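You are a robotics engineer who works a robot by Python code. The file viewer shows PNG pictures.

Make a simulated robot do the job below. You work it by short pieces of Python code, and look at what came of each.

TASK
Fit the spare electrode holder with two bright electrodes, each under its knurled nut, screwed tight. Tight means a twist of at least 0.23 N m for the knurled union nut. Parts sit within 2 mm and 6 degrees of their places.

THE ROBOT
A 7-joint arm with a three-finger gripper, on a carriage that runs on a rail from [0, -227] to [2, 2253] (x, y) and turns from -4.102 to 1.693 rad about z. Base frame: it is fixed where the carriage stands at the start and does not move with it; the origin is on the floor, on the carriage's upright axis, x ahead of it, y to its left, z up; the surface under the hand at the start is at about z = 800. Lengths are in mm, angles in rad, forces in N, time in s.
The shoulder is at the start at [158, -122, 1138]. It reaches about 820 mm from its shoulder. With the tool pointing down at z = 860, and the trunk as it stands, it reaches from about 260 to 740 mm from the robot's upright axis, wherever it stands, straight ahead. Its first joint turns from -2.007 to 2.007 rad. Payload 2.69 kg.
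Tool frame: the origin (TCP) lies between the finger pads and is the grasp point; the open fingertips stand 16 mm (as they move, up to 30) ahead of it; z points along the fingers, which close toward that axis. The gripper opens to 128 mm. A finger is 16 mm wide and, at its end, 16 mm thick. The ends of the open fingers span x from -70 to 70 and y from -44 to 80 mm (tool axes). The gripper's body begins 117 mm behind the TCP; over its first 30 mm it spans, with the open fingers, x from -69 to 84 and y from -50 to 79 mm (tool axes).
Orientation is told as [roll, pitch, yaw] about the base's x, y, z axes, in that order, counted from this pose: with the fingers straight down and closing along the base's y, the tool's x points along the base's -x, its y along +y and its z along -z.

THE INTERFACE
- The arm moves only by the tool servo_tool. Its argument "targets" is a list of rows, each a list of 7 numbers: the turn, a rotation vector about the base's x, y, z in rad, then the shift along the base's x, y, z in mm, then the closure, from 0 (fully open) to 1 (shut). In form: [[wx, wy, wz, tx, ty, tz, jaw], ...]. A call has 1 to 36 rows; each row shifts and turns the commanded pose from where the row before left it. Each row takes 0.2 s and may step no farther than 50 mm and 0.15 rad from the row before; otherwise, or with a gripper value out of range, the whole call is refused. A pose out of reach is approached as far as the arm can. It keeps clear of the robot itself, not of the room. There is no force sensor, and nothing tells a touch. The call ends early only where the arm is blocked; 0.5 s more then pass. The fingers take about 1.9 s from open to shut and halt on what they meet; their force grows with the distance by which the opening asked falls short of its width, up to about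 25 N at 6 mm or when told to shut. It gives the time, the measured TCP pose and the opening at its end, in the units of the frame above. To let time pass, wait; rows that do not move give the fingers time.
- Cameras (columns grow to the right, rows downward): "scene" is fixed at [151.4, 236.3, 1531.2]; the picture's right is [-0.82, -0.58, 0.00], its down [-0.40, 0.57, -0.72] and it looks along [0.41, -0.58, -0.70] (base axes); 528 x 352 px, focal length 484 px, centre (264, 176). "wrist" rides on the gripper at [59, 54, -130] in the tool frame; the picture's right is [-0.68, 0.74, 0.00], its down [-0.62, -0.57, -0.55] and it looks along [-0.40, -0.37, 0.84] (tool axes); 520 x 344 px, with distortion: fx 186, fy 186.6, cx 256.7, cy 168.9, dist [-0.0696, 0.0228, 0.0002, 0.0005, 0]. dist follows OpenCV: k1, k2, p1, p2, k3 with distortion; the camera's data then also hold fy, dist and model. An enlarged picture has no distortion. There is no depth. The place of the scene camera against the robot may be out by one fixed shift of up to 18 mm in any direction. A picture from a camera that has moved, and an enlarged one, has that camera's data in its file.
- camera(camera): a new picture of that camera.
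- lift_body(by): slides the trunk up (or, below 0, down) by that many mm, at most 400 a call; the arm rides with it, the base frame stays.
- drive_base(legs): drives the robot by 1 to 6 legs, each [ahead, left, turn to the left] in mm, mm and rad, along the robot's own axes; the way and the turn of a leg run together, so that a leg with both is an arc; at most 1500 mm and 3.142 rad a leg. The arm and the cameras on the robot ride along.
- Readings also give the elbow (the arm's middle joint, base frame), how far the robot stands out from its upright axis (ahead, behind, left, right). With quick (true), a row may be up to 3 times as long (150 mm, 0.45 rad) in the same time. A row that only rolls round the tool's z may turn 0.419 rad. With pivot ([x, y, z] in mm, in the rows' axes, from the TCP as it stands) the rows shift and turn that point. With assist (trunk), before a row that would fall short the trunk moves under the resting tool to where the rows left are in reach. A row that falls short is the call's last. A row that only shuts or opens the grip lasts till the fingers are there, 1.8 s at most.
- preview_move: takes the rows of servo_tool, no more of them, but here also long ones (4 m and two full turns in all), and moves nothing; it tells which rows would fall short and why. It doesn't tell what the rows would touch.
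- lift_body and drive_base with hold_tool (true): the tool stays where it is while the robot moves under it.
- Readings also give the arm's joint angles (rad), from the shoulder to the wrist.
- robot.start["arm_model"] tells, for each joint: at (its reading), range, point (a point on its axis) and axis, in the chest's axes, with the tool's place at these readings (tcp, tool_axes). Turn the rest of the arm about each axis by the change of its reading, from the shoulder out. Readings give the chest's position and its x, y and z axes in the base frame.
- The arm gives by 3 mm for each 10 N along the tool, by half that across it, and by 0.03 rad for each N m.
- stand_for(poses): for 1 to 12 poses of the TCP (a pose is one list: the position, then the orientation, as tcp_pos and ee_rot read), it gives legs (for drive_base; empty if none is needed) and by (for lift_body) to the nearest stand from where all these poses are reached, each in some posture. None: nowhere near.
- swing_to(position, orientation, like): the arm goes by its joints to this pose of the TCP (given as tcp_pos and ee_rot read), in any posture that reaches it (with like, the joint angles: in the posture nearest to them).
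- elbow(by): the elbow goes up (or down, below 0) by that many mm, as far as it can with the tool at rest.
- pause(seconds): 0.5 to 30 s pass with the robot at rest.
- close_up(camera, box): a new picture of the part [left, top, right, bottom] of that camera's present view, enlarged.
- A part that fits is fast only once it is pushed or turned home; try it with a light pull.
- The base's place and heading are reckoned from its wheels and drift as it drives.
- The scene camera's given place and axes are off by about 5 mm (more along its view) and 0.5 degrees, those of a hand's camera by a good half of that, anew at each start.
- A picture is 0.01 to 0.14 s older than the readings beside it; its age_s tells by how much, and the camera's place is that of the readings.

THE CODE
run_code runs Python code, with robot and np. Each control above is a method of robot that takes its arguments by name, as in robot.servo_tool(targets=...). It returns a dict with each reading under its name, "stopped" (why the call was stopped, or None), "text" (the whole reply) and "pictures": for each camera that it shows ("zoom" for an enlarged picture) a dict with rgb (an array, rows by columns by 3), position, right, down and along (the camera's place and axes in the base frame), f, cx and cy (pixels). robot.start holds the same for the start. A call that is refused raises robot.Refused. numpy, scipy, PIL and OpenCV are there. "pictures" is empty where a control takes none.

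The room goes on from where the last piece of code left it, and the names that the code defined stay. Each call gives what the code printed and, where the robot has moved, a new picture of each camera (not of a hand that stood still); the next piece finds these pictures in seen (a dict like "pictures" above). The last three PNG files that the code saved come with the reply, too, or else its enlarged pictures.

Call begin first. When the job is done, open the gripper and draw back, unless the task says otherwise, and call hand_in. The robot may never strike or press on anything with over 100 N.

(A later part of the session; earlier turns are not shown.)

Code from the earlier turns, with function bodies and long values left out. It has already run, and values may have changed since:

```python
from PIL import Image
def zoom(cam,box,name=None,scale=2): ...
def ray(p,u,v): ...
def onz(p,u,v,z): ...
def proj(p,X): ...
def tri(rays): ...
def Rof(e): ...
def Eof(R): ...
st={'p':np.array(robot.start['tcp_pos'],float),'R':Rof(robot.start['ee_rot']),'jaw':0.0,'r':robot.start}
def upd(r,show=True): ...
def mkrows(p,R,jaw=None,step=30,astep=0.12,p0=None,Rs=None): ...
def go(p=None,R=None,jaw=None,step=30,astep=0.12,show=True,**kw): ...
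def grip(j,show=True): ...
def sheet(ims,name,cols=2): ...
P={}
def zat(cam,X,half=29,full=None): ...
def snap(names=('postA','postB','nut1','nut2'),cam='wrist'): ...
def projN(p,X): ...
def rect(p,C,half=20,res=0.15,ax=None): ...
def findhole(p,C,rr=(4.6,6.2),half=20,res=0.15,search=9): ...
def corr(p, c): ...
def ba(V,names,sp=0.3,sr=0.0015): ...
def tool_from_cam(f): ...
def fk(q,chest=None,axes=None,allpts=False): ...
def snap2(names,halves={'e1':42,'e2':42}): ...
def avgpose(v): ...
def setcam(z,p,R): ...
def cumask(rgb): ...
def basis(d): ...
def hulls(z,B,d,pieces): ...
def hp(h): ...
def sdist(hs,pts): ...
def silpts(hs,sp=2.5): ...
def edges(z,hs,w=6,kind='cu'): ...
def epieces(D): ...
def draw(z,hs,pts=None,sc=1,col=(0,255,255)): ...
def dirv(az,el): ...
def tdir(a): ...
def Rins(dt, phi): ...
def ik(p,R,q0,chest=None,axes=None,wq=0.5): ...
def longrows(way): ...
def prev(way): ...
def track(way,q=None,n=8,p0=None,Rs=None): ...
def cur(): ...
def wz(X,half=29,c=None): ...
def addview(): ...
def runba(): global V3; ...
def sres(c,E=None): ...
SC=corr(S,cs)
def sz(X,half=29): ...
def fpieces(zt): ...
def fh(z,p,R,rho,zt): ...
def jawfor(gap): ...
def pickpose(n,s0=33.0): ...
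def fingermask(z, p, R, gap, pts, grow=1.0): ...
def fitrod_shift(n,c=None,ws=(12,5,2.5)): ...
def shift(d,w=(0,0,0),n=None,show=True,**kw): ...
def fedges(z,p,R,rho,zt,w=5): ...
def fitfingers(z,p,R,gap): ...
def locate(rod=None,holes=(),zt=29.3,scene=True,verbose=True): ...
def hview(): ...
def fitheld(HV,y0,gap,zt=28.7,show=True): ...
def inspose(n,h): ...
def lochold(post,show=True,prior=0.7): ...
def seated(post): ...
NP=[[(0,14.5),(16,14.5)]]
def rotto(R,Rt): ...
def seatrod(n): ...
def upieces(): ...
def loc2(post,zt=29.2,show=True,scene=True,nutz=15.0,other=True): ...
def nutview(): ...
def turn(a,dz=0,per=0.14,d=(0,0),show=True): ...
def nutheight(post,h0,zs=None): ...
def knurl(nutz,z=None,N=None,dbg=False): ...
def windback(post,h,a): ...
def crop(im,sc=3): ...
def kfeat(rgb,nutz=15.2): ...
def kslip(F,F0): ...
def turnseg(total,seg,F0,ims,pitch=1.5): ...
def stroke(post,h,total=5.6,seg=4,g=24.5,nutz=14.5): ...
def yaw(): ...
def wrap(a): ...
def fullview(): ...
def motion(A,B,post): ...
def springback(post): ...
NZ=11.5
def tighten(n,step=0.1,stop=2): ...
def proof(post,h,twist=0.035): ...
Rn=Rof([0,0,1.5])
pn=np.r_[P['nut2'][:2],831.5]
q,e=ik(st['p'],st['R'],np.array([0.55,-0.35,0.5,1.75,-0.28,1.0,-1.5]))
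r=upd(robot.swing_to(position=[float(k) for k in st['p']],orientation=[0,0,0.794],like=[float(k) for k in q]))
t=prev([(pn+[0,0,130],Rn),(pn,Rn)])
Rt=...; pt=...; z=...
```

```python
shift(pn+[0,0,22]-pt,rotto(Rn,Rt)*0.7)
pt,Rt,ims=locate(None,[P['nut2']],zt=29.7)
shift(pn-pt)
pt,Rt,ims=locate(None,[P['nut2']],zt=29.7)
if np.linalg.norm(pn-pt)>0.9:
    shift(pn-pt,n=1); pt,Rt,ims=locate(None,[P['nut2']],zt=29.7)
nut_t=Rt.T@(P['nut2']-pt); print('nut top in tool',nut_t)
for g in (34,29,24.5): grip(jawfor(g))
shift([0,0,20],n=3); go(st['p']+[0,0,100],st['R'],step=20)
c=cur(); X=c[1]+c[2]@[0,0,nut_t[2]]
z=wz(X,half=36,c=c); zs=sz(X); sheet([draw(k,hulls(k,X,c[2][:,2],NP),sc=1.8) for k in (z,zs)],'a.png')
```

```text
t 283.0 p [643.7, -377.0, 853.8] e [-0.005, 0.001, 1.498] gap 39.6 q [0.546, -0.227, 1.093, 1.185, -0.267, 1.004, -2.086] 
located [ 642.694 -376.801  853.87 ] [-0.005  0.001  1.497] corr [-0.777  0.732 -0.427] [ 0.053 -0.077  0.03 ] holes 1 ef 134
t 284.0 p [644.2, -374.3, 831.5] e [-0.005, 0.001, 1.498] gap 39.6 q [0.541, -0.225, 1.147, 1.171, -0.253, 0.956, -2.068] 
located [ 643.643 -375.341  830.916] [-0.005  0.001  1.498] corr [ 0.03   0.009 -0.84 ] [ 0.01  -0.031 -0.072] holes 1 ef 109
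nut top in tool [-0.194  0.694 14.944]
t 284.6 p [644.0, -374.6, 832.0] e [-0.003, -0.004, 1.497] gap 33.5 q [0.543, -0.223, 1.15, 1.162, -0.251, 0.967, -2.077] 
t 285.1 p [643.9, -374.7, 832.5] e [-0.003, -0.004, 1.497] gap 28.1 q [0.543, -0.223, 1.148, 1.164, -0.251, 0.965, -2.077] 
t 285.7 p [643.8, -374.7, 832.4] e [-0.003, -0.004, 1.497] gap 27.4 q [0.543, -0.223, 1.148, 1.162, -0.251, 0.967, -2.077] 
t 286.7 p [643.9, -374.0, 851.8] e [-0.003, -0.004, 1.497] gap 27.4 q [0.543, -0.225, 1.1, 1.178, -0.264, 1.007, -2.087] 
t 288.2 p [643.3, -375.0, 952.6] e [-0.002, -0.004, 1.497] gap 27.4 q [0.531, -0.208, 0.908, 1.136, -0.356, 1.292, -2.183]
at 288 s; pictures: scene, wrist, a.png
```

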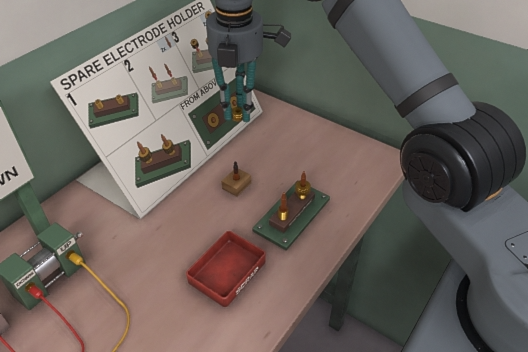

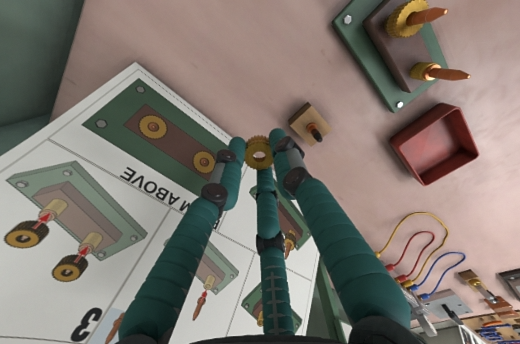

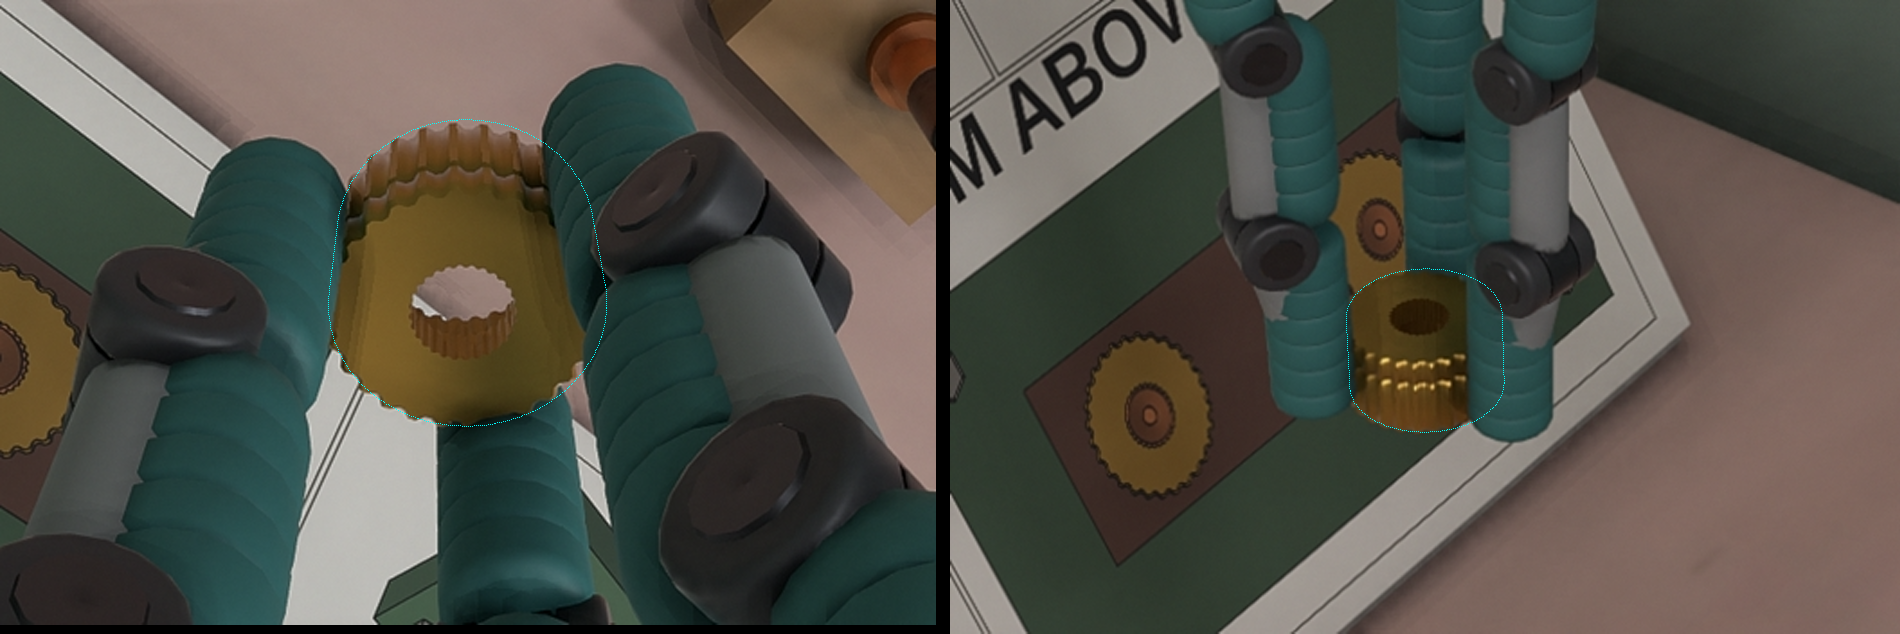

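```python
Rn=Rof([0,0,2.2]); pb=np.r_[P['postB'][:2],960]
print(prev([(pb,Rn),(pb-[0,0,90],Rn)]))
go(pb,Rn,step=22); r=go(pb-[0,0,28],Rn,step=10)
print([l for l in r['text'].split('\n') if 'allow' in l])
off,Rt=loc2('postB')
```

```text
every row is in reach
t 290.7 p [462.6, -275.0, 959.5] e [0.001, 0.007, 2.205] gap 27.4 q [0.752, -0.689, 0.347, 2.224, -0.178, 0.656, -2.429] 
t 291.7 p [459.5, -273.1, 930.4] e [0.003, -0.004, 2.198] gap 27.4 q [0.757, -0.693, 0.435, 2.244, -0.138, 0.541, -2.4] 
["joints allow a turn about the tool's z of: [5.934, -0.524]"]
nut top rel. post [-1.044  0.583 65.596] e [ 0.003 -0.002  2.198] corr [ 0.392 -0.089  0.211] 99 [0, 0]
at 292 s; pictures: scene, wrist, a.png
```

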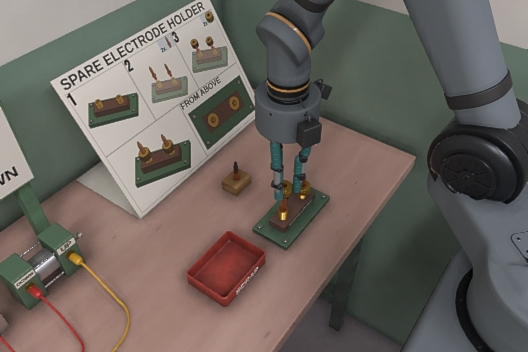

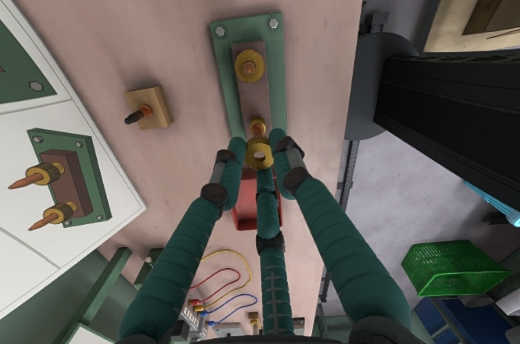

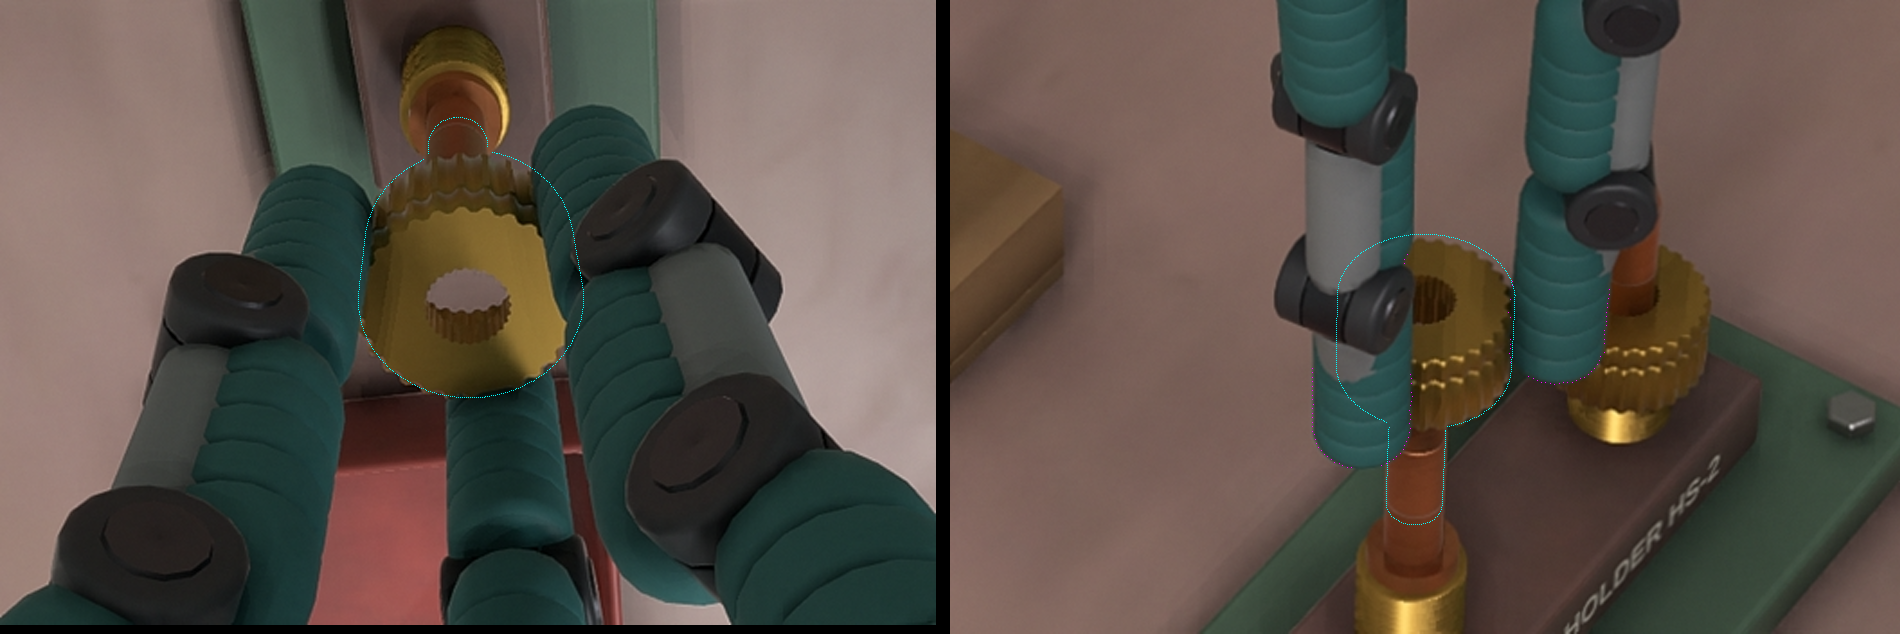

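```python
for hh in (50,39):
    shift(np.array([-0.4,0,hh])-off,n=4)
    off,Rt=loc2('postB',show=(hh==39))
```

```text
t 292.9 p [461.4, -273.8, 914.7] e [0.003, -0.004, 2.198] gap 27.4 q [0.759, -0.695, 0.485, 2.248, -0.12, 0.478, -2.382] 
nut top rel. post [ 0.112 -0.156 50.036] e [ 0.003 -0.003  2.198] corr [-0.395  0.818 -0.858] 89 [0, 16]
t 294.0 p [460.8, -273.0, 903.6] e [0.003, -0.004, 2.198] gap 27.4 q [0.761, -0.7, 0.52, 2.257, -0.108, 0.428, -2.367] 
nut top rel. post [-0.591  0.313 38.838] e [ 0.004 -0.003  2.198] corr [ 0.472  0.11  -0.232] 88 [0, 30]
at 294 s; pictures: scene, wrist, a.png
```

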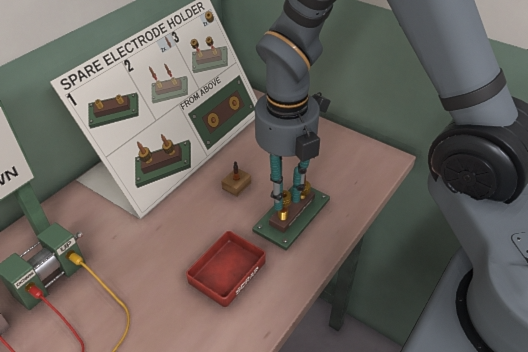

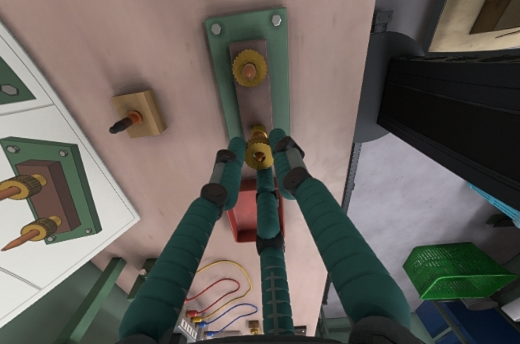

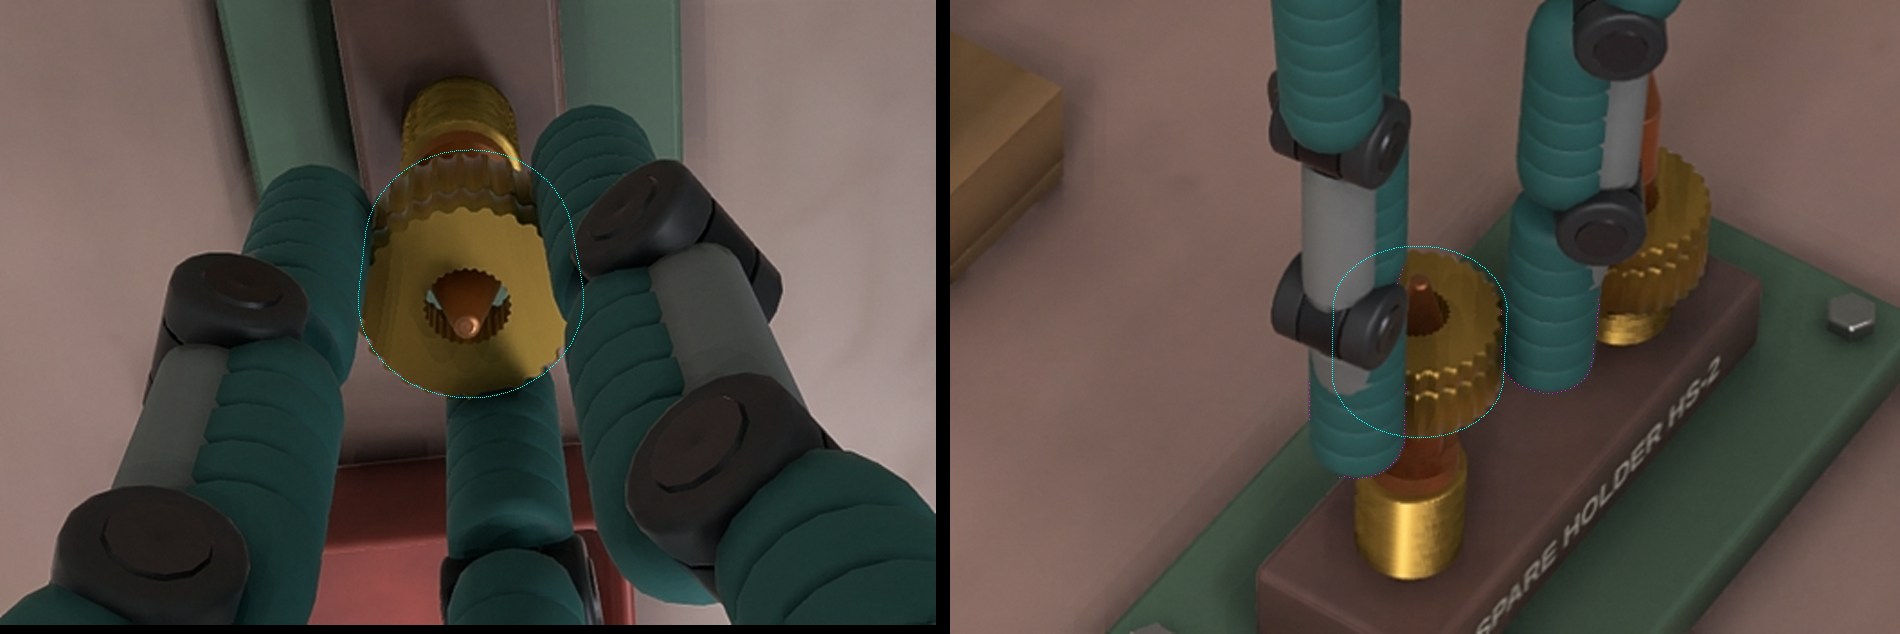

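```python
for hh in (29,18):
    shift(np.array([-0.35,0,hh])-off,n=5)
    off,Rt=loc2('postB',show=False)
cmdz=off[2]; shift([-0.35-off[0],-off[1],0],n=1,show=False)
for i in range(5):
    shift([0,0,-1.2],n=1,show=False); cmdz-=1.2
    print('cmd',round(cmdz,2),'tcp',st['p']); off,Rt=loc2('postB',show=(i==4))
    if off[2]-cmdz>1.5: loc2('postB'); break
```

```text
t 295.4 p [461.2, -274.2, 894.2] e [0.003, -0.002, 2.198] gap 27.4 q [0.764, -0.702, 0.553, 2.258, -0.098, 0.386, -2.356] 
nut top rel. post [-0.549  0.19  29.247] e [ 0.003 -0.001  2.197] corr [-0.209  0.324 -0.299] 86 [0, 44]
t 296.7 p [461.9, -273.7, 884.0] e [0.003, -0.002, 2.198] gap 27.4 q [0.766, -0.703, 0.593, 2.258, -0.086, 0.34, -2.344] 
nut top rel. post [-0.579  0.818 18.522] e [ 0.003 -0.002  2.198] corr [ 0.354  0.93  -0.187] 93 [14, 50]
cmd 17.32 tcp [ 461.1 -274.3  882.7]
nut top rel. post [-0.438 -0.546 16.788] e [ 0.002 -0.001  2.198] corr [-0.115  0.154 -0.642] 93 [20, 72]
cmd 16.12 tcp [ 461.9 -274.9  881.8]
nut top rel. post [-0.516 -0.037 16.117] e [ 0.002 -0.004  2.197] corr [-0.618  0.326 -0.434] 95 [16, 71]
cmd 14.92 tcp [ 461.9 -274.9  881.8]
nut top rel. post [-0.502 -0.063 16.075] e [ 0.002 -0.003  2.197] corr [-0.593  0.28  -0.518] 95 [17, 66]
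cmd 13.72 tcp [ 461.9 -274.9  881.8]
nut top rel. post [-0.512 -0.052 16.118] e [ 0.002 -0.003  2.198] corr [-0.614  0.301 -0.471] 95 [17, 68]
nut top rel. post [-0.504 -0.057 16.099] e [ 0.002 -0.003  2.197] corr [-0.606  0.297 -0.489] 95 [16, 69]
at 299 s; pictures: scene, wrist, a.png
```

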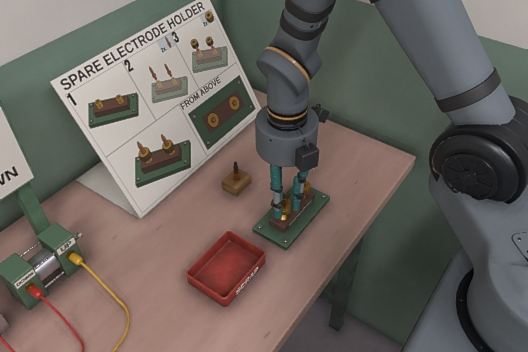

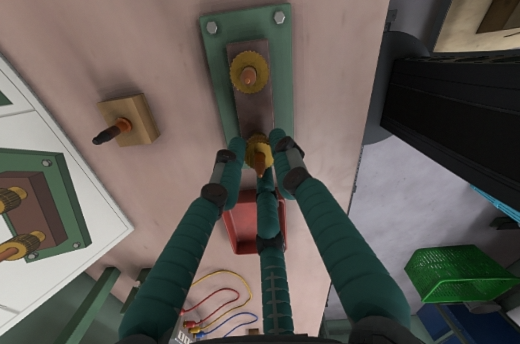

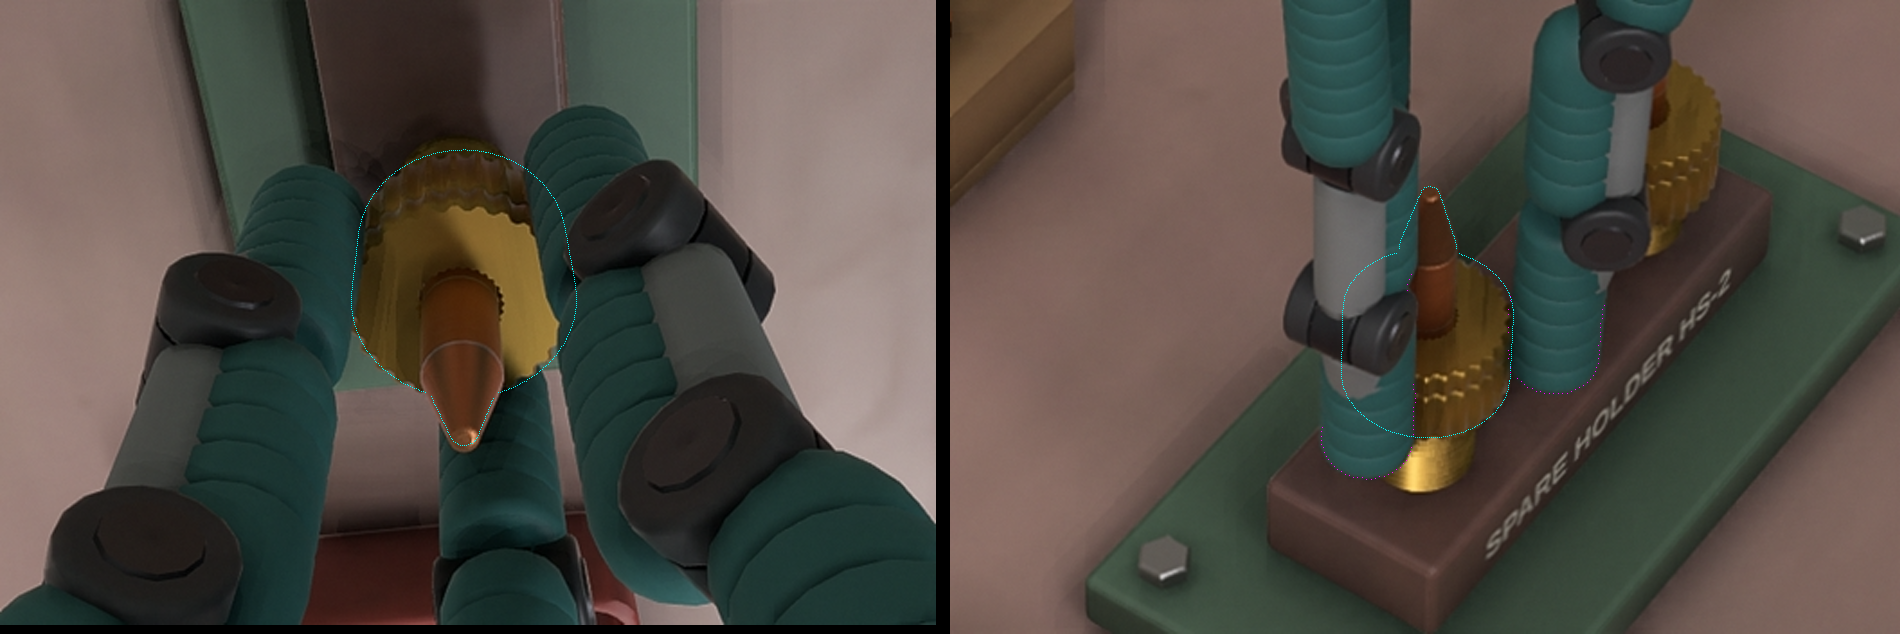

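```python
ims=[nutview()['rgb']]; F0=kfeat(ims[0]); a=0
for i in range(4):
    r=turn(-1.4,dz=-0.15); a+=1.4
    off,Rt=loc2('postB',show=(i==3)); ims.append(nutview()['rgb']); s,q=kslip(kfeat(ims[-1]),F0); print('   slip',round(s,3),round(q,2))
    if r['stopped']: break
sheet([crop(i,2) for i in ims],'b.png',3); print([l for l in r['text'].split('\n') if 'allow' in l])
```

```text
t 301.5 p [461.1, -273.0, 879.5] e [-0.001, -0.004, 0.804] gap 27.4 q [0.62, -0.485, 0.579, 2.33, -0.051, 0.265, -1.019] 
nut top rel. post [-1.029  0.431 15.567] e [-0.001 -0.005  0.802] corr [-0.483 -0.295 -0.044] 110 [86, 69]
   slip -0.004 0.89
t 304.2 p [463.0, -273.2, 880.6] e [0.0, -0.009, -0.599] gap 27.4 q [0.407, -0.164, 0.564, 2.381, -0.063, 0.218, 0.311] 
nut top rel. post [-0.07   1.016 15.387] e [-0.    -0.009 -0.6  ] corr [-0.947  0.06  -0.334] 96 [116, 63]
   slip -0.0 0.78
t 306.5 p [462.0, -274.6, 880.4] e [0.006, -0.001, -1.995] gap 27.4 q [0.18, 0.201, 0.567, 2.372, -0.058, 0.225, 1.559] 
nut top rel. post [ 0.683 -0.096 14.364] e [ 0.005 -0.001 -1.993] corr [-0.086 -0.056 -0.75 ] 91 [33, 51]
   slip 0.005 0.76
t 308.8 p [462.5, -274.2, 880.0] e [-0.004, 0.001, 2.881] gap 27.4 q [-0.052, 0.562, 0.592, 2.304, -0.059, 0.286, 2.81] 
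nut top rel. post [ 0.332 -1.378 14.612] e [-0.004  0.002  2.88 ] corr [-0.582 -0.259  0.091] 100 [28, 80]
   slip -0.009 0.59
["joints allow a turn about the tool's z of: [0.175, -6.283]"]
at 309 s; pictures: scene, wrist, a.png, b.png
```

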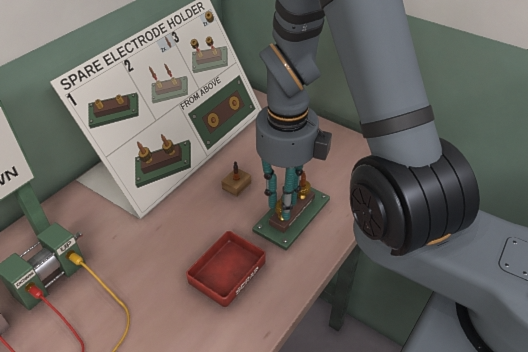

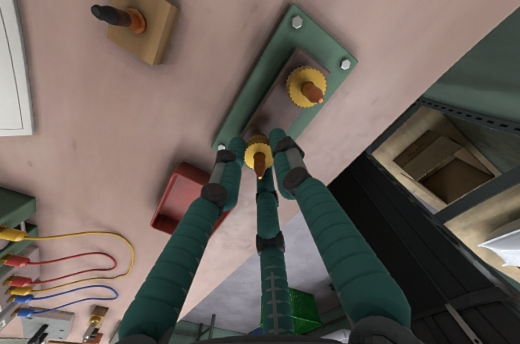

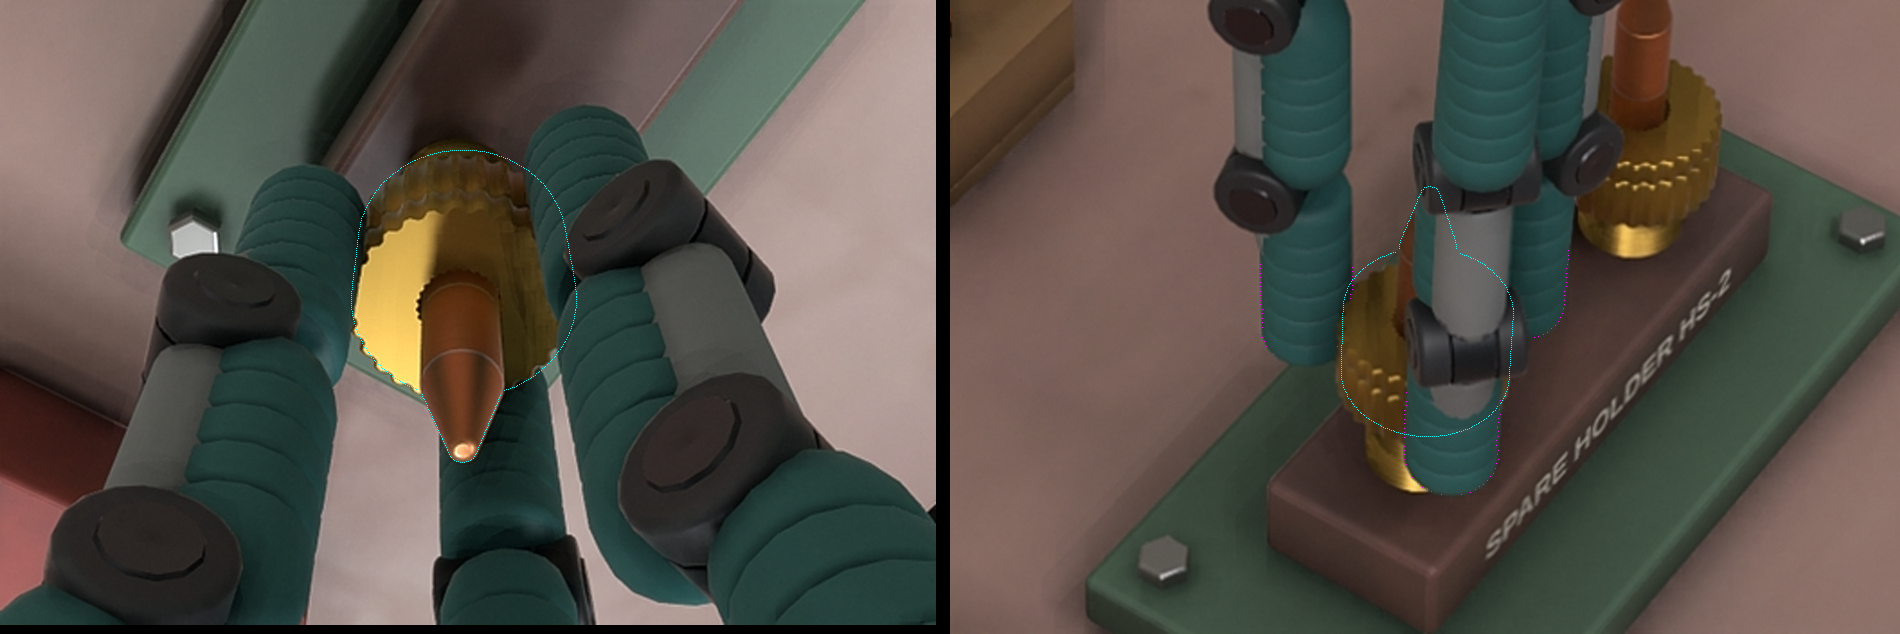

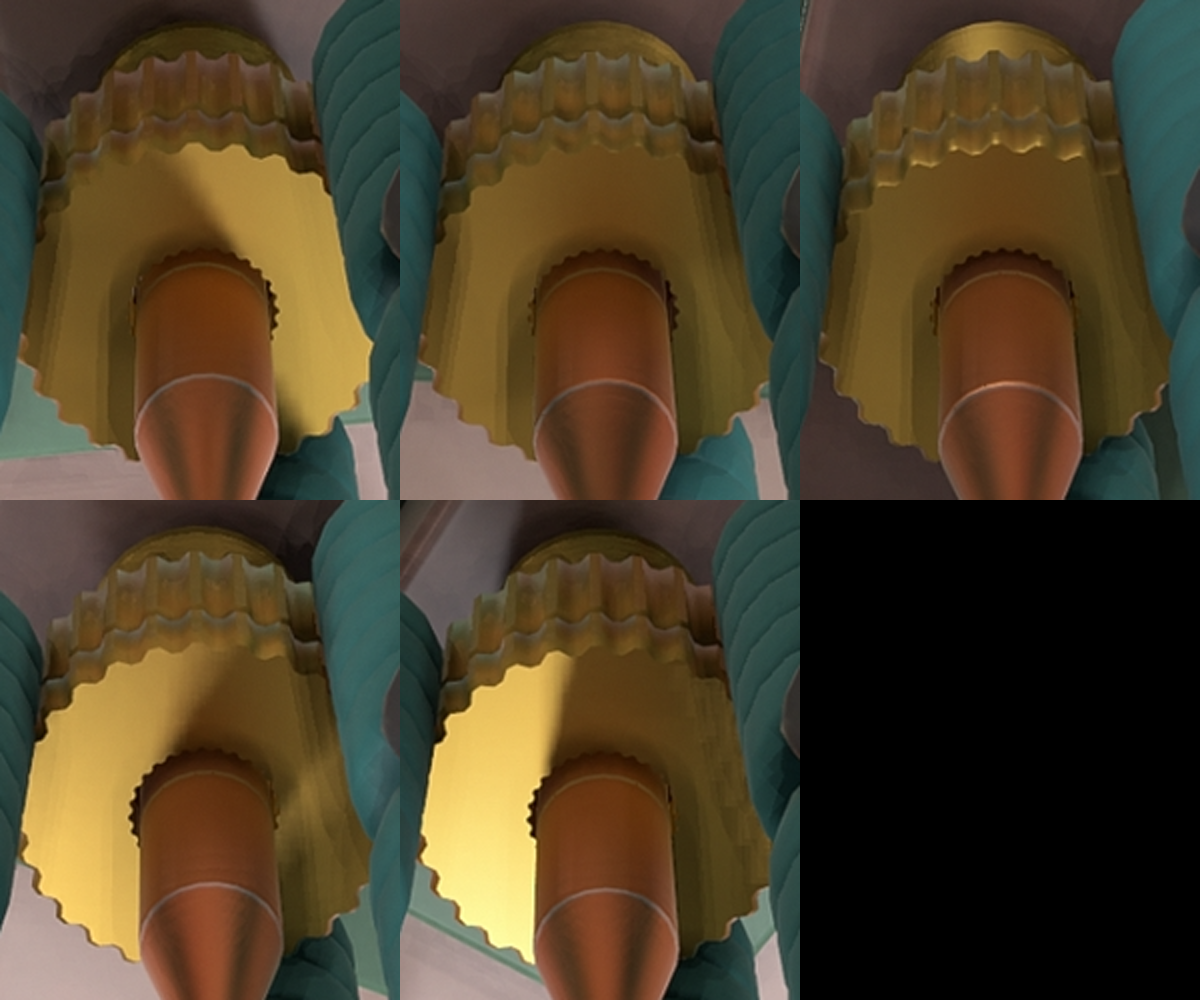

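```python
shift([0,0,1.2],n=1,show=False)
h,im=windback('postB',14.6,5.6); last=[]
for k in range(3):
    ims,ok,a=stroke('postB',h,total=5.5); last.append(crop(ims[-1],2))
    if not ok: break
    hprev=h; h,im=windback('postB',h-1.3,a)
    if abs(hprev-h-1.31)>0.6: print('unexpected height'); break
sheet(last,'b.png',3); sheet([im],'a.png',1)
```

```text
t 313.6 p [462.3, -275.3, 879.1] e [0.004, -0.002, 2.198] gap 40.1 q [0.763, -0.696, 0.602, 2.262, -0.082, 0.325, -2.346] 
nut top 13.64 43
nut top rel. post [-0.854 -0.509 15.16 ] e [ 0.004 -0.002  2.198] corr [-1.305  0.91   0.029] 96 [17, 69]
t 315.4 p [461.8, -274.6, 878.6] e [0.003, -0.003, 2.194] gap 27.7 q [0.761, -0.695, 0.607, 2.26, -0.08, 0.319, -2.339] 
t 318.0 p [461.1, -274.6, 878.3] e [0.002, -0.002, 0.816] gap 27.7 q [0.613, -0.476, 0.588, 2.325, -0.056, 0.265, -1.03] 
   slip 0.004 0.89
t 320.3 p [461.4, -273.1, 878.8] e [-0.004, -0.001, -0.556] gap 27.7 q [0.412, -0.171, 0.574, 2.372, -0.07, 0.227, 0.269] 
   slip 0.011 0.81
t 322.6 p [462.6, -271.6, 876.9] e [-0.003, -0.004, -1.931] gap 27.7 q [0.188, 0.182, 0.576, 2.367, -0.073, 0.23, 1.52] 
   slip 0.004 0.71
t 325.1 p [462.0, -274.3, 877.4] e [-0.001, 0.001, 2.983] gap 27.7 q [-0.035, 0.531, 0.593, 2.311, -0.063, 0.274, 2.731] 
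   slip 0.002 0.68
t 329.3 p [461.9, -274.2, 878.8] e [-0.002, -0.01, 2.203] gap 40.1 q [0.766, -0.696, 0.609, 2.253, -0.056, 0.326, -2.379] 
nut top 12.22 44
nut top rel. post [ 0.186  0.298 14.011] e [-0.002 -0.009  2.203] corr [-0.019  0.525 -0.029] 97 [16, 69]
t 331.1 p [461.7, -274.8, 877.3] e [-0.004, -0.009, 2.197] gap 27.4 q [0.768, -0.696, 0.616, 2.257, -0.047, 0.314, -2.377] 
t 333.5 p [461.0, -274.6, 877.0] e [0.0, -0.005, 0.818] gap 27.4 q [0.606, -0.461, 0.593, 2.332, -0.035, 0.246, -1.052] 
   slip -0.004 0.78
t 336.0 p [461.3, -273.7, 875.5] e [0.0, 0.001, -0.558] gap 27.4 q [0.396, -0.145, 0.583, 2.374, -0.058, 0.215, 0.257] 
   slip -0.002 0.6
t 338.3 p [462.0, -274.4, 875.9] e [-0.001, 0.002, -1.935] gap 27.4 q [0.176, 0.208, 0.585, 2.363, -0.047, 0.223, 1.487] 
   slip -0.027 0.43
at 338 s; pictures: scene, wrist, b.png, a.png
```

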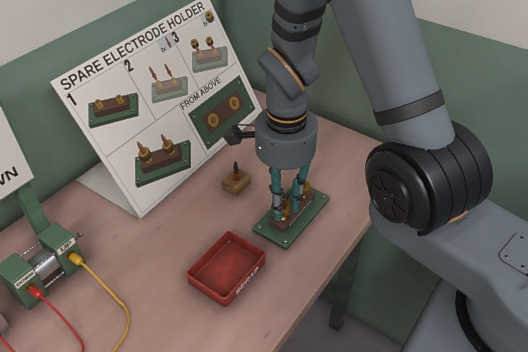

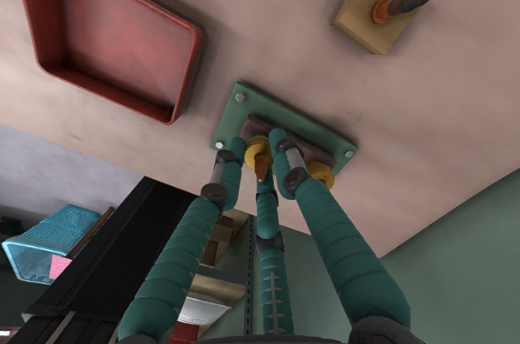

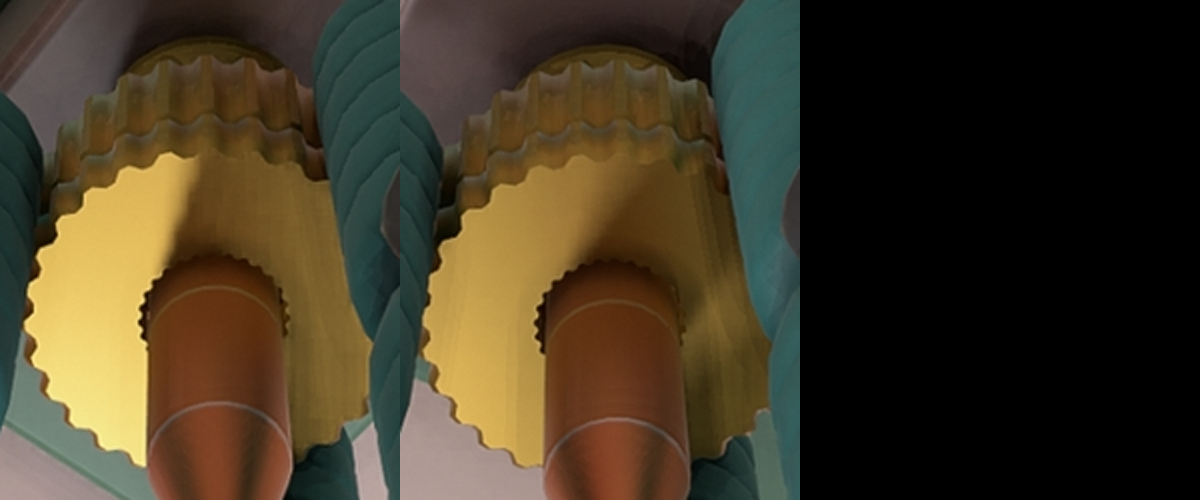

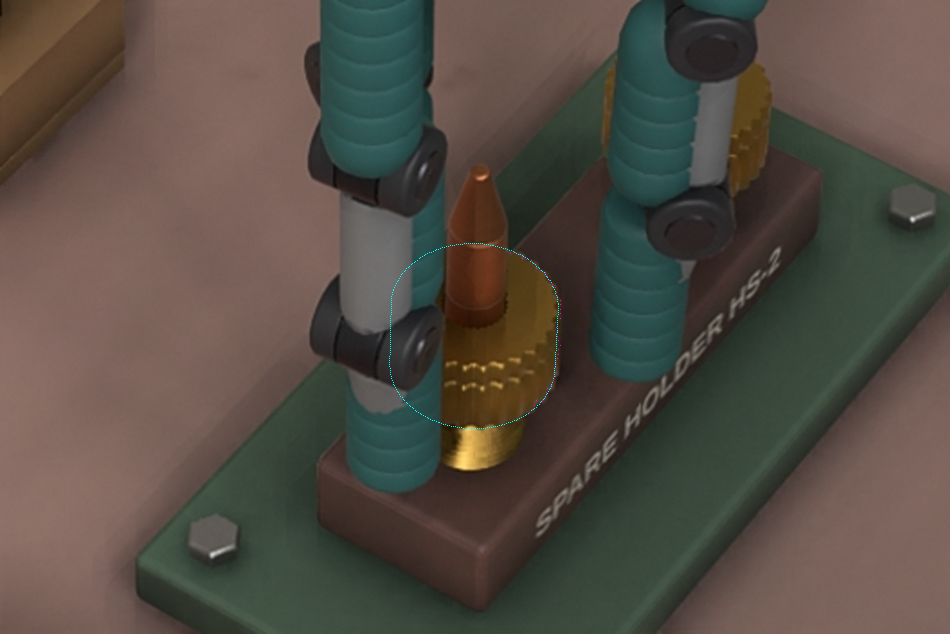

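```python
hprev=h; h,im=windback('postB',h-1.0,a); print('expected',hprev-a*1.5/2/np.pi)
if abs(hprev-a*1.5/2/np.pi-h)<0.35:
    ims,ok,a=stroke('postB',h,total=5.5); hprev=h
    h,im=windback('postB',h-a*0.239,a); print('expected',hprev-a*1.5/2/np.pi)
sheet([crop(i,2) for i in ims],'b.png',3); sheet([im],'a.png',1)
```

```text
t 341.8 p [462.7, -274.2, 877.1] e [-0.001, -0.003, 2.199] gap 39.9 q [0.733, -0.654, 0.609, 2.272, -0.072, 0.304, -2.361] 
nut top 11.29 43
expected 11.232520493145804
nut top rel. post [-0.204 -0.433 12.144] e [ 0.001 -0.003  2.201] corr [-0.698  0.497 -0.378] 99 [15, 64]
t 343.7 p [461.6, -273.1, 875.1] e [-0.001, -0.002, 2.194] gap 27.8 q [0.733, -0.654, 0.614, 2.271, -0.065, 0.298, -2.36] 
t 346.6 p [462.1, -275.5, 874.6] e [0.002, -0.003, 0.824] gap 27.8 q [0.576, -0.419, 0.593, 2.337, -0.045, 0.241, -1.054] 
   slip -0.002 0.88
t 349.0 p [461.6, -275.1, 874.5] e [-0.004, 0.004, -0.553] gap 27.8 q [0.367, -0.098, 0.585, 2.37, -0.073, 0.218, 0.248] 
   slip -0.001 0.53
t 351.2 p [461.5, -274.4, 876.1] e [-0.006, -0.003, -1.925] gap 28.4 q [0.236, 0.11, 0.588, 2.368, -0.072, 0.222, 1.543] 
   slip 0.004 0.17
t 353.6 p [461.3, -273.2, 875.8] e [-0.005, -0.007, 2.974] gap 27.7 q [0.007, 0.468, 0.602, 2.314, -0.066, 0.271, 2.765] 
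   slip -0.029 0.1
t 358.7 p [463.1, -272.9, 875.2] e [0.002, -0.005, 2.199] gap 39.8 q [0.742, -0.667, 0.618, 2.265, -0.068, 0.304, -2.358] 
nut top 9.95 44
expected 9.972062781181963
at 359 s; pictures: scene, wrist, b.png, a.png
```

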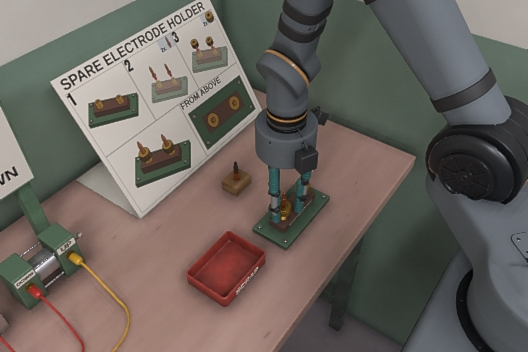

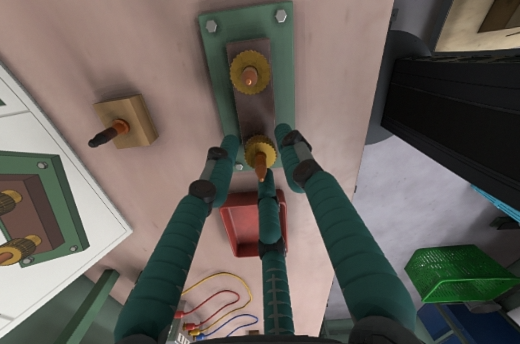

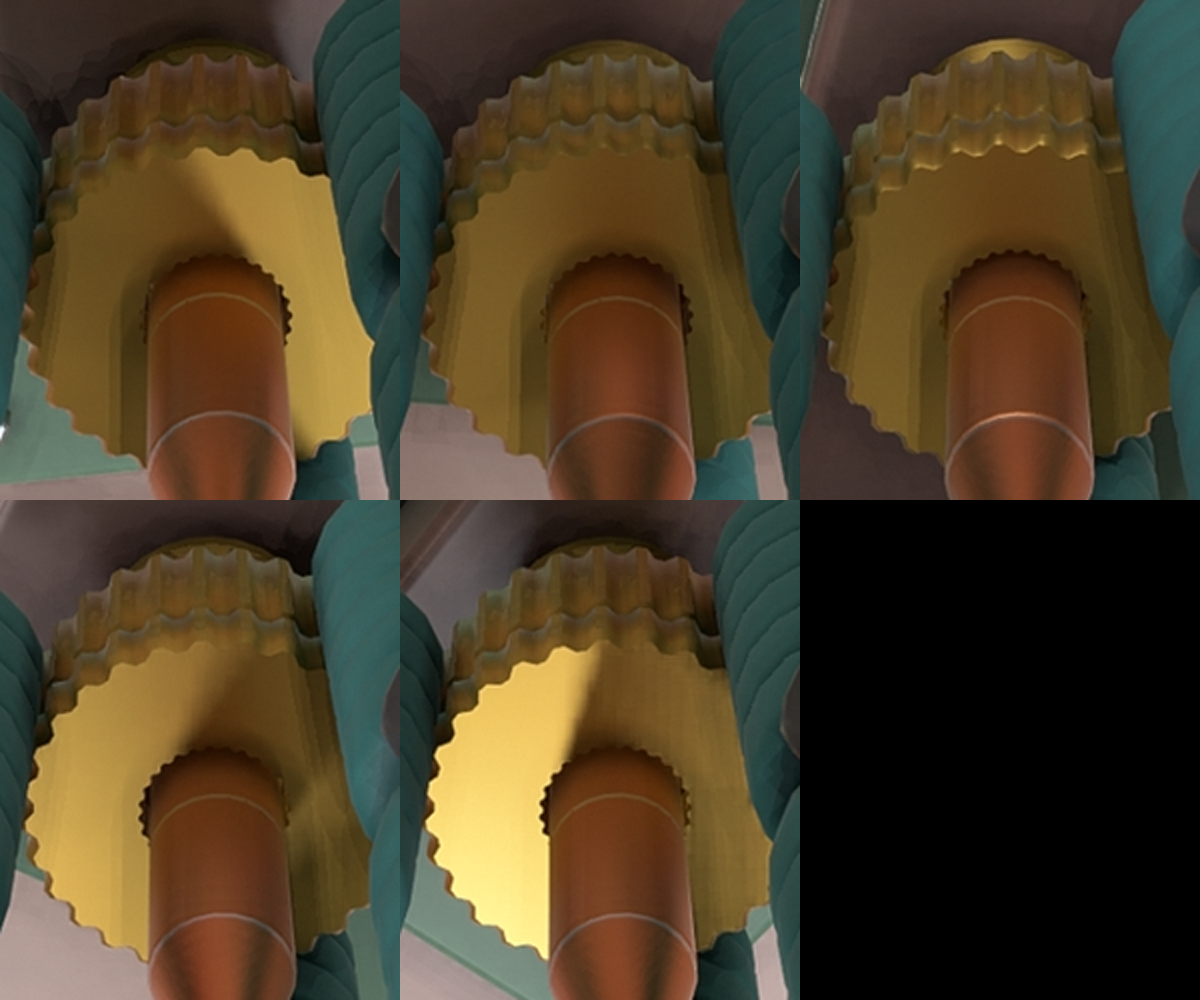

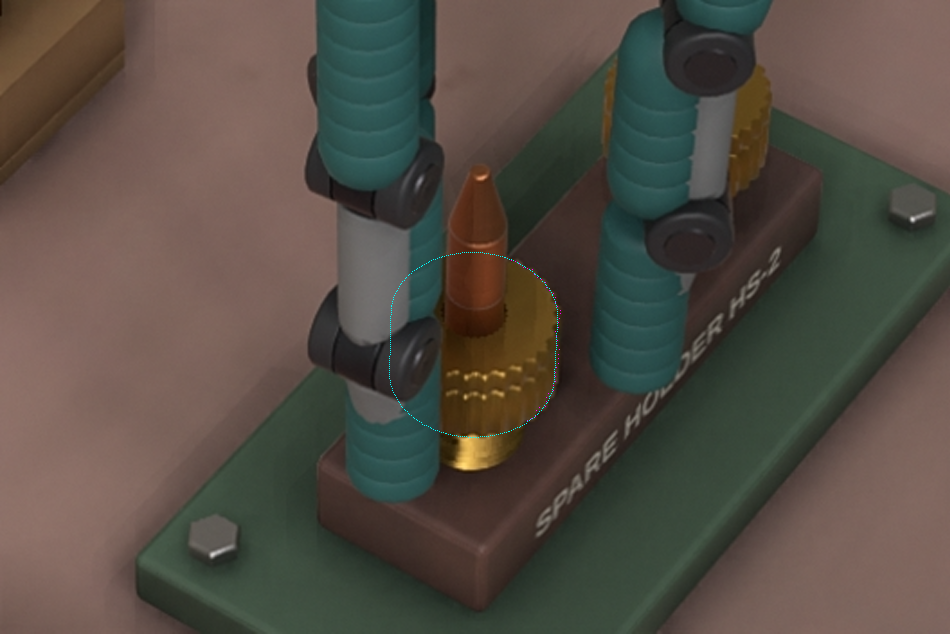

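```python
ims,ok,a=stroke('postB',h,total=3.6,seg=3); hprev=h
h,im=windback('postB',h-a*0.239,a); print('expected',hprev-a*1.5/2/np.pi)
turn(-0.3,per=0.1,show=False)
for i in range(3):
    off,Rt=loc2('postB',zt=29.7,show=False,nutz=NZ)
    if np.linalg.norm(np.array([0,0,h])-off)>0.5: shift(np.array([0,0,h])-off,n=1,show=False)
    else: break
grip(jawfor(30),False); grip(1.0)
def tighten2(n,step,lagmax):
    ims=[nutview()['rgb']]; yc=yaw(); tot=0; sl=0; cnt=0
    for i in range(n):
        r=turn(-step,dz=-0.239*step,per=0.05,show=False); yc-=step; tot+=step
        im=nutview()['rgb']; s,q=kslip(kfeat(im,NZ+0.5),kfeat(ims[-1],NZ+0.5)); ims.append(im); sl+=s; lag=wrap(yaw()-yc)
        print(round(tot,2),'lag',round(lag,4),'slip',round(s,3),round(q,2),'gap',r['finger_gap'],r['stopped'])
        cnt=cnt+1 if lag>lagmax else 0
        if r['stopped'] or cnt>=2 or abs(s)>0.04: break
    return ims
ims6=tighten2(34,0.1,0.018)
y=springback('postB'); h,n,im=nutheight('postB',8.8); print(h,n)
sheet([crop(i,2) for i in [ims6[0]]+ims6[-2:]],'b.png',3)
```

```text
nut top rel. post [ 0.365  0.056 10.91 ] e [ 0.002 -0.004  2.2  ] corr [-0.537 -0.153 -0.355] 101 [18, 66]
t 360.6 p [462.9, -274.0, 873.7] e [0.0, -0.005, 2.196] gap 27.6 q [0.742, -0.667, 0.621, 2.265, -0.063, 0.298, -2.356] 
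t 363.3 p [461.9, -274.8, 874.1] e [-0.002, -0.003, 0.997] gap 28.1 q [0.609, -0.468, 0.602, 2.33, -0.042, 0.237, -1.213] 
   slip 0.003 0.81
t 365.5 p [462.7, -275.1, 873.7] e [-0.002, -0.004, -0.207] gap 27.5 q [0.429, -0.199, 0.59, 2.374, -0.072, 0.202, -0.054] 
   slip -0.004 0.74
t 367.6 p [462.5, -274.7, 873.6] e [-0.006, 0.001, -1.406] gap 27.5 q [0.241, 0.101, 0.592, 2.368, -0.072, 0.216, 1.026] 
   slip 0.005 0.55
t 371.5 p [461.5, -274.6, 874.1] e [-0.001, -0.001, 2.205] gap 40.1 q [0.77, -0.707, 0.618, 2.262, -0.07, 0.305, -2.349] 
nut top 9.2 43
expected 9.089861658979498
nut top rel. post [-0.108 -0.044 12.674] e [-0.    -0.004  1.893] corr [-0.4    0.324 -0.987] 60 [14, 68]
nut top rel. post [-0.207 -0.459  8.993] e [-0.001 -0.004  1.895] corr [-0.812 -0.232 -0.368] 54 [20, 69]
nut top rel. post [-0.493 -0.362  9.036] e [-0.002 -0.004  1.894] corr [-0.62  -0.085 -0.576] 53 [18, 69]
t 374.9 p [461.2, -273.2, 872.2] e [-0.001, -0.003, 1.895] gap 27.6 q [0.738, -0.663, 0.627, 2.271, -0.058, 0.286, -2.054] 
0.1 lag 0.0034 slip -0.001 0.97 gap 27.6 None
0.2 lag 0.0068 slip -0.001 0.98 gap 27.6 None
0.3 lag 0.0038 slip -0.001 0.98 gap 27.6 None
0.4 lag 0.0013 slip -0.0 0.98 gap 27.6 None
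0.5 lag 0.0082 slip 0.003 0.97 gap 27.6 None
0.6 lag 0.0078 slip -0.0 0.94 gap 27.6 None
0.7 lag 0.009 slip -0.001 0.97 gap 27.6 None
0.8 lag 0.0102 slip -0.0 0.98 gap 27.6 None
0.9 lag 0.0084 slip -0.0 0.97 gap 27.6 None
1.0 lag 0.0102 slip 0.0 0.98 gap 27.6 None
1.1 lag 0.0125 slip -0.001 0.97 gap 27.6 None
1.2 lag 0.0128 slip -0.002 0.96 gap 27.6 None
1.3 lag 0.0115 slip 0.0 0.96 gap 27.6 None
1.4 lag 0.0097 slip -0.004 0.97 gap 27.6 None
1.5 lag 0.0118 slip 0.0 0.98 gap 27.6 None
1.6 lag 0.0095 slip -0.002 0.98 gap 27.6 None
1.7 lag 0.0086 slip -0.001 0.98 gap 27.6 None
1.8 lag 0.014 slip 0.0 0.98 gap 27.6 None
1.9 lag 0.0198 slip -0.001 0.97 gap 27.6 None
2.0 lag 0.019 slip -0.001 0.97 gap 27.6 None
spring-back rot [ 0.003 -0.002 -0.013] shift [ 0.244 -0.009  0.24 ] 94 0.175 q7 -0.166 -0.155 -> N m 0.44
8.83112568596948 50
at 391 s; pictures: scene, wrist, b.png
```

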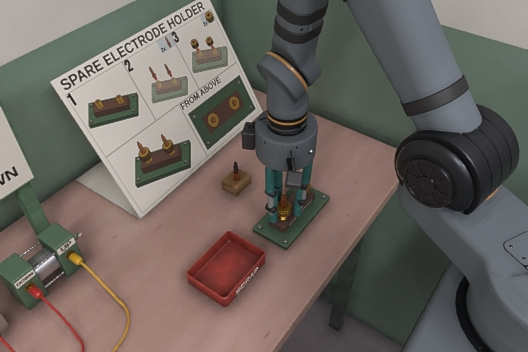

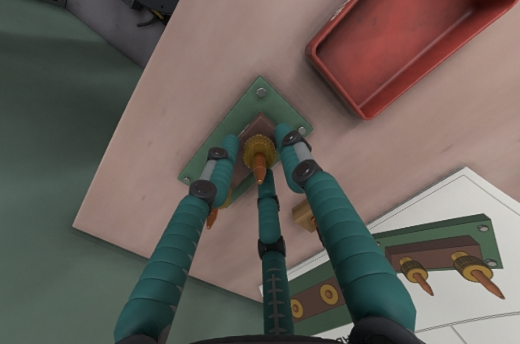

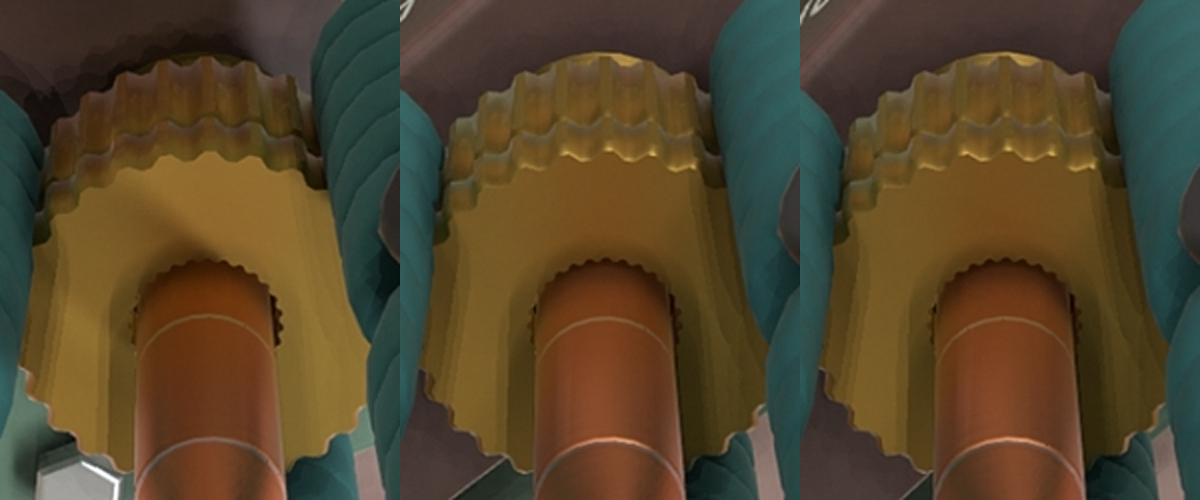

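```python
turn(1.0,per=0.25,show=False); turn(-0.2,per=0.1,show=False)
for i in range(3):
    off,Rt=loc2('postB',zt=29.7,show=False,nutz=NZ)
    if np.linalg.norm(np.array([0,0,h])-off)>0.5: shift(np.array([0,0,h])-off,n=1,show=False)
    else: break
grip(jawfor(30),False); grip(1.0)
ims7=tighten2(6,0.08,0.022)
y=springback('postB')
proof('postB',h,twist=0.025)
```

```text
nut top rel. post [-0.226  0.457 10.846] e [-0.002 -0.004  0.696] corr [-0.243 -0.397 -0.5  ] 128 [102, 63]
nut top rel. post [-0.08   0.422  8.429] e [-0.004 -0.003  0.697] corr [-0.999  0.552 -0.362] 127 [105, 66]
nut top rel. post [-0.064  0.365  8.633] e [-0.005 -0.003  0.697] corr [-0.868  0.556 -0.374] 124 [103, 64]
t 395.2 p [462.6, -272.2, 869.8] e [-0.003, -0.004, 0.695] gap 27.6 q [0.59, -0.445, 0.614, 2.332, -0.049, 0.223, -0.908] 
0.08 lag 0.0217 slip -0.003 0.92 gap 27.6 None
0.16 lag 0.0201 slip -0.005 0.98 gap 27.6 None
0.24 lag 0.0137 slip -0.033 0.82 gap 27.6 None
0.32 lag 0.0187 slip -0.035 0.87 gap 27.6 None
0.4 lag 0.0157 slip -0.028 0.85 gap 27.6 None
0.48 lag 0.0226 slip -0.006 0.98 gap 27.6 None
spring-back rot [-0.005 -0.002 -0.022] shift [0.013 0.596 0.252] 116 0.818 q7 -0.478 -0.459 -> N m 0.72
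nut top rel. post [0.11  0.054 8.361] e [ 0.    -0.004  0.222] corr [ 0.188  0.689 -0.079] 121 [0, 60]
nut top rel. post [0.119 0.049 8.331] e [ 0.    -0.004  0.222] corr [ 0.197  0.683 -0.11 ] 119 [0, 58]
spring-back rot [ 0.    -0.002 -0.012] shift [ 0.801  0.382 -0.356] 58 0.29 q7 -0.398 -0.389 -> N m 0.38
hand turned 0.0211 knurl vs hand -0.008 0.98 -> nut turned 0.0131
at 405 s; pictures: scene, wrist, b.png
```

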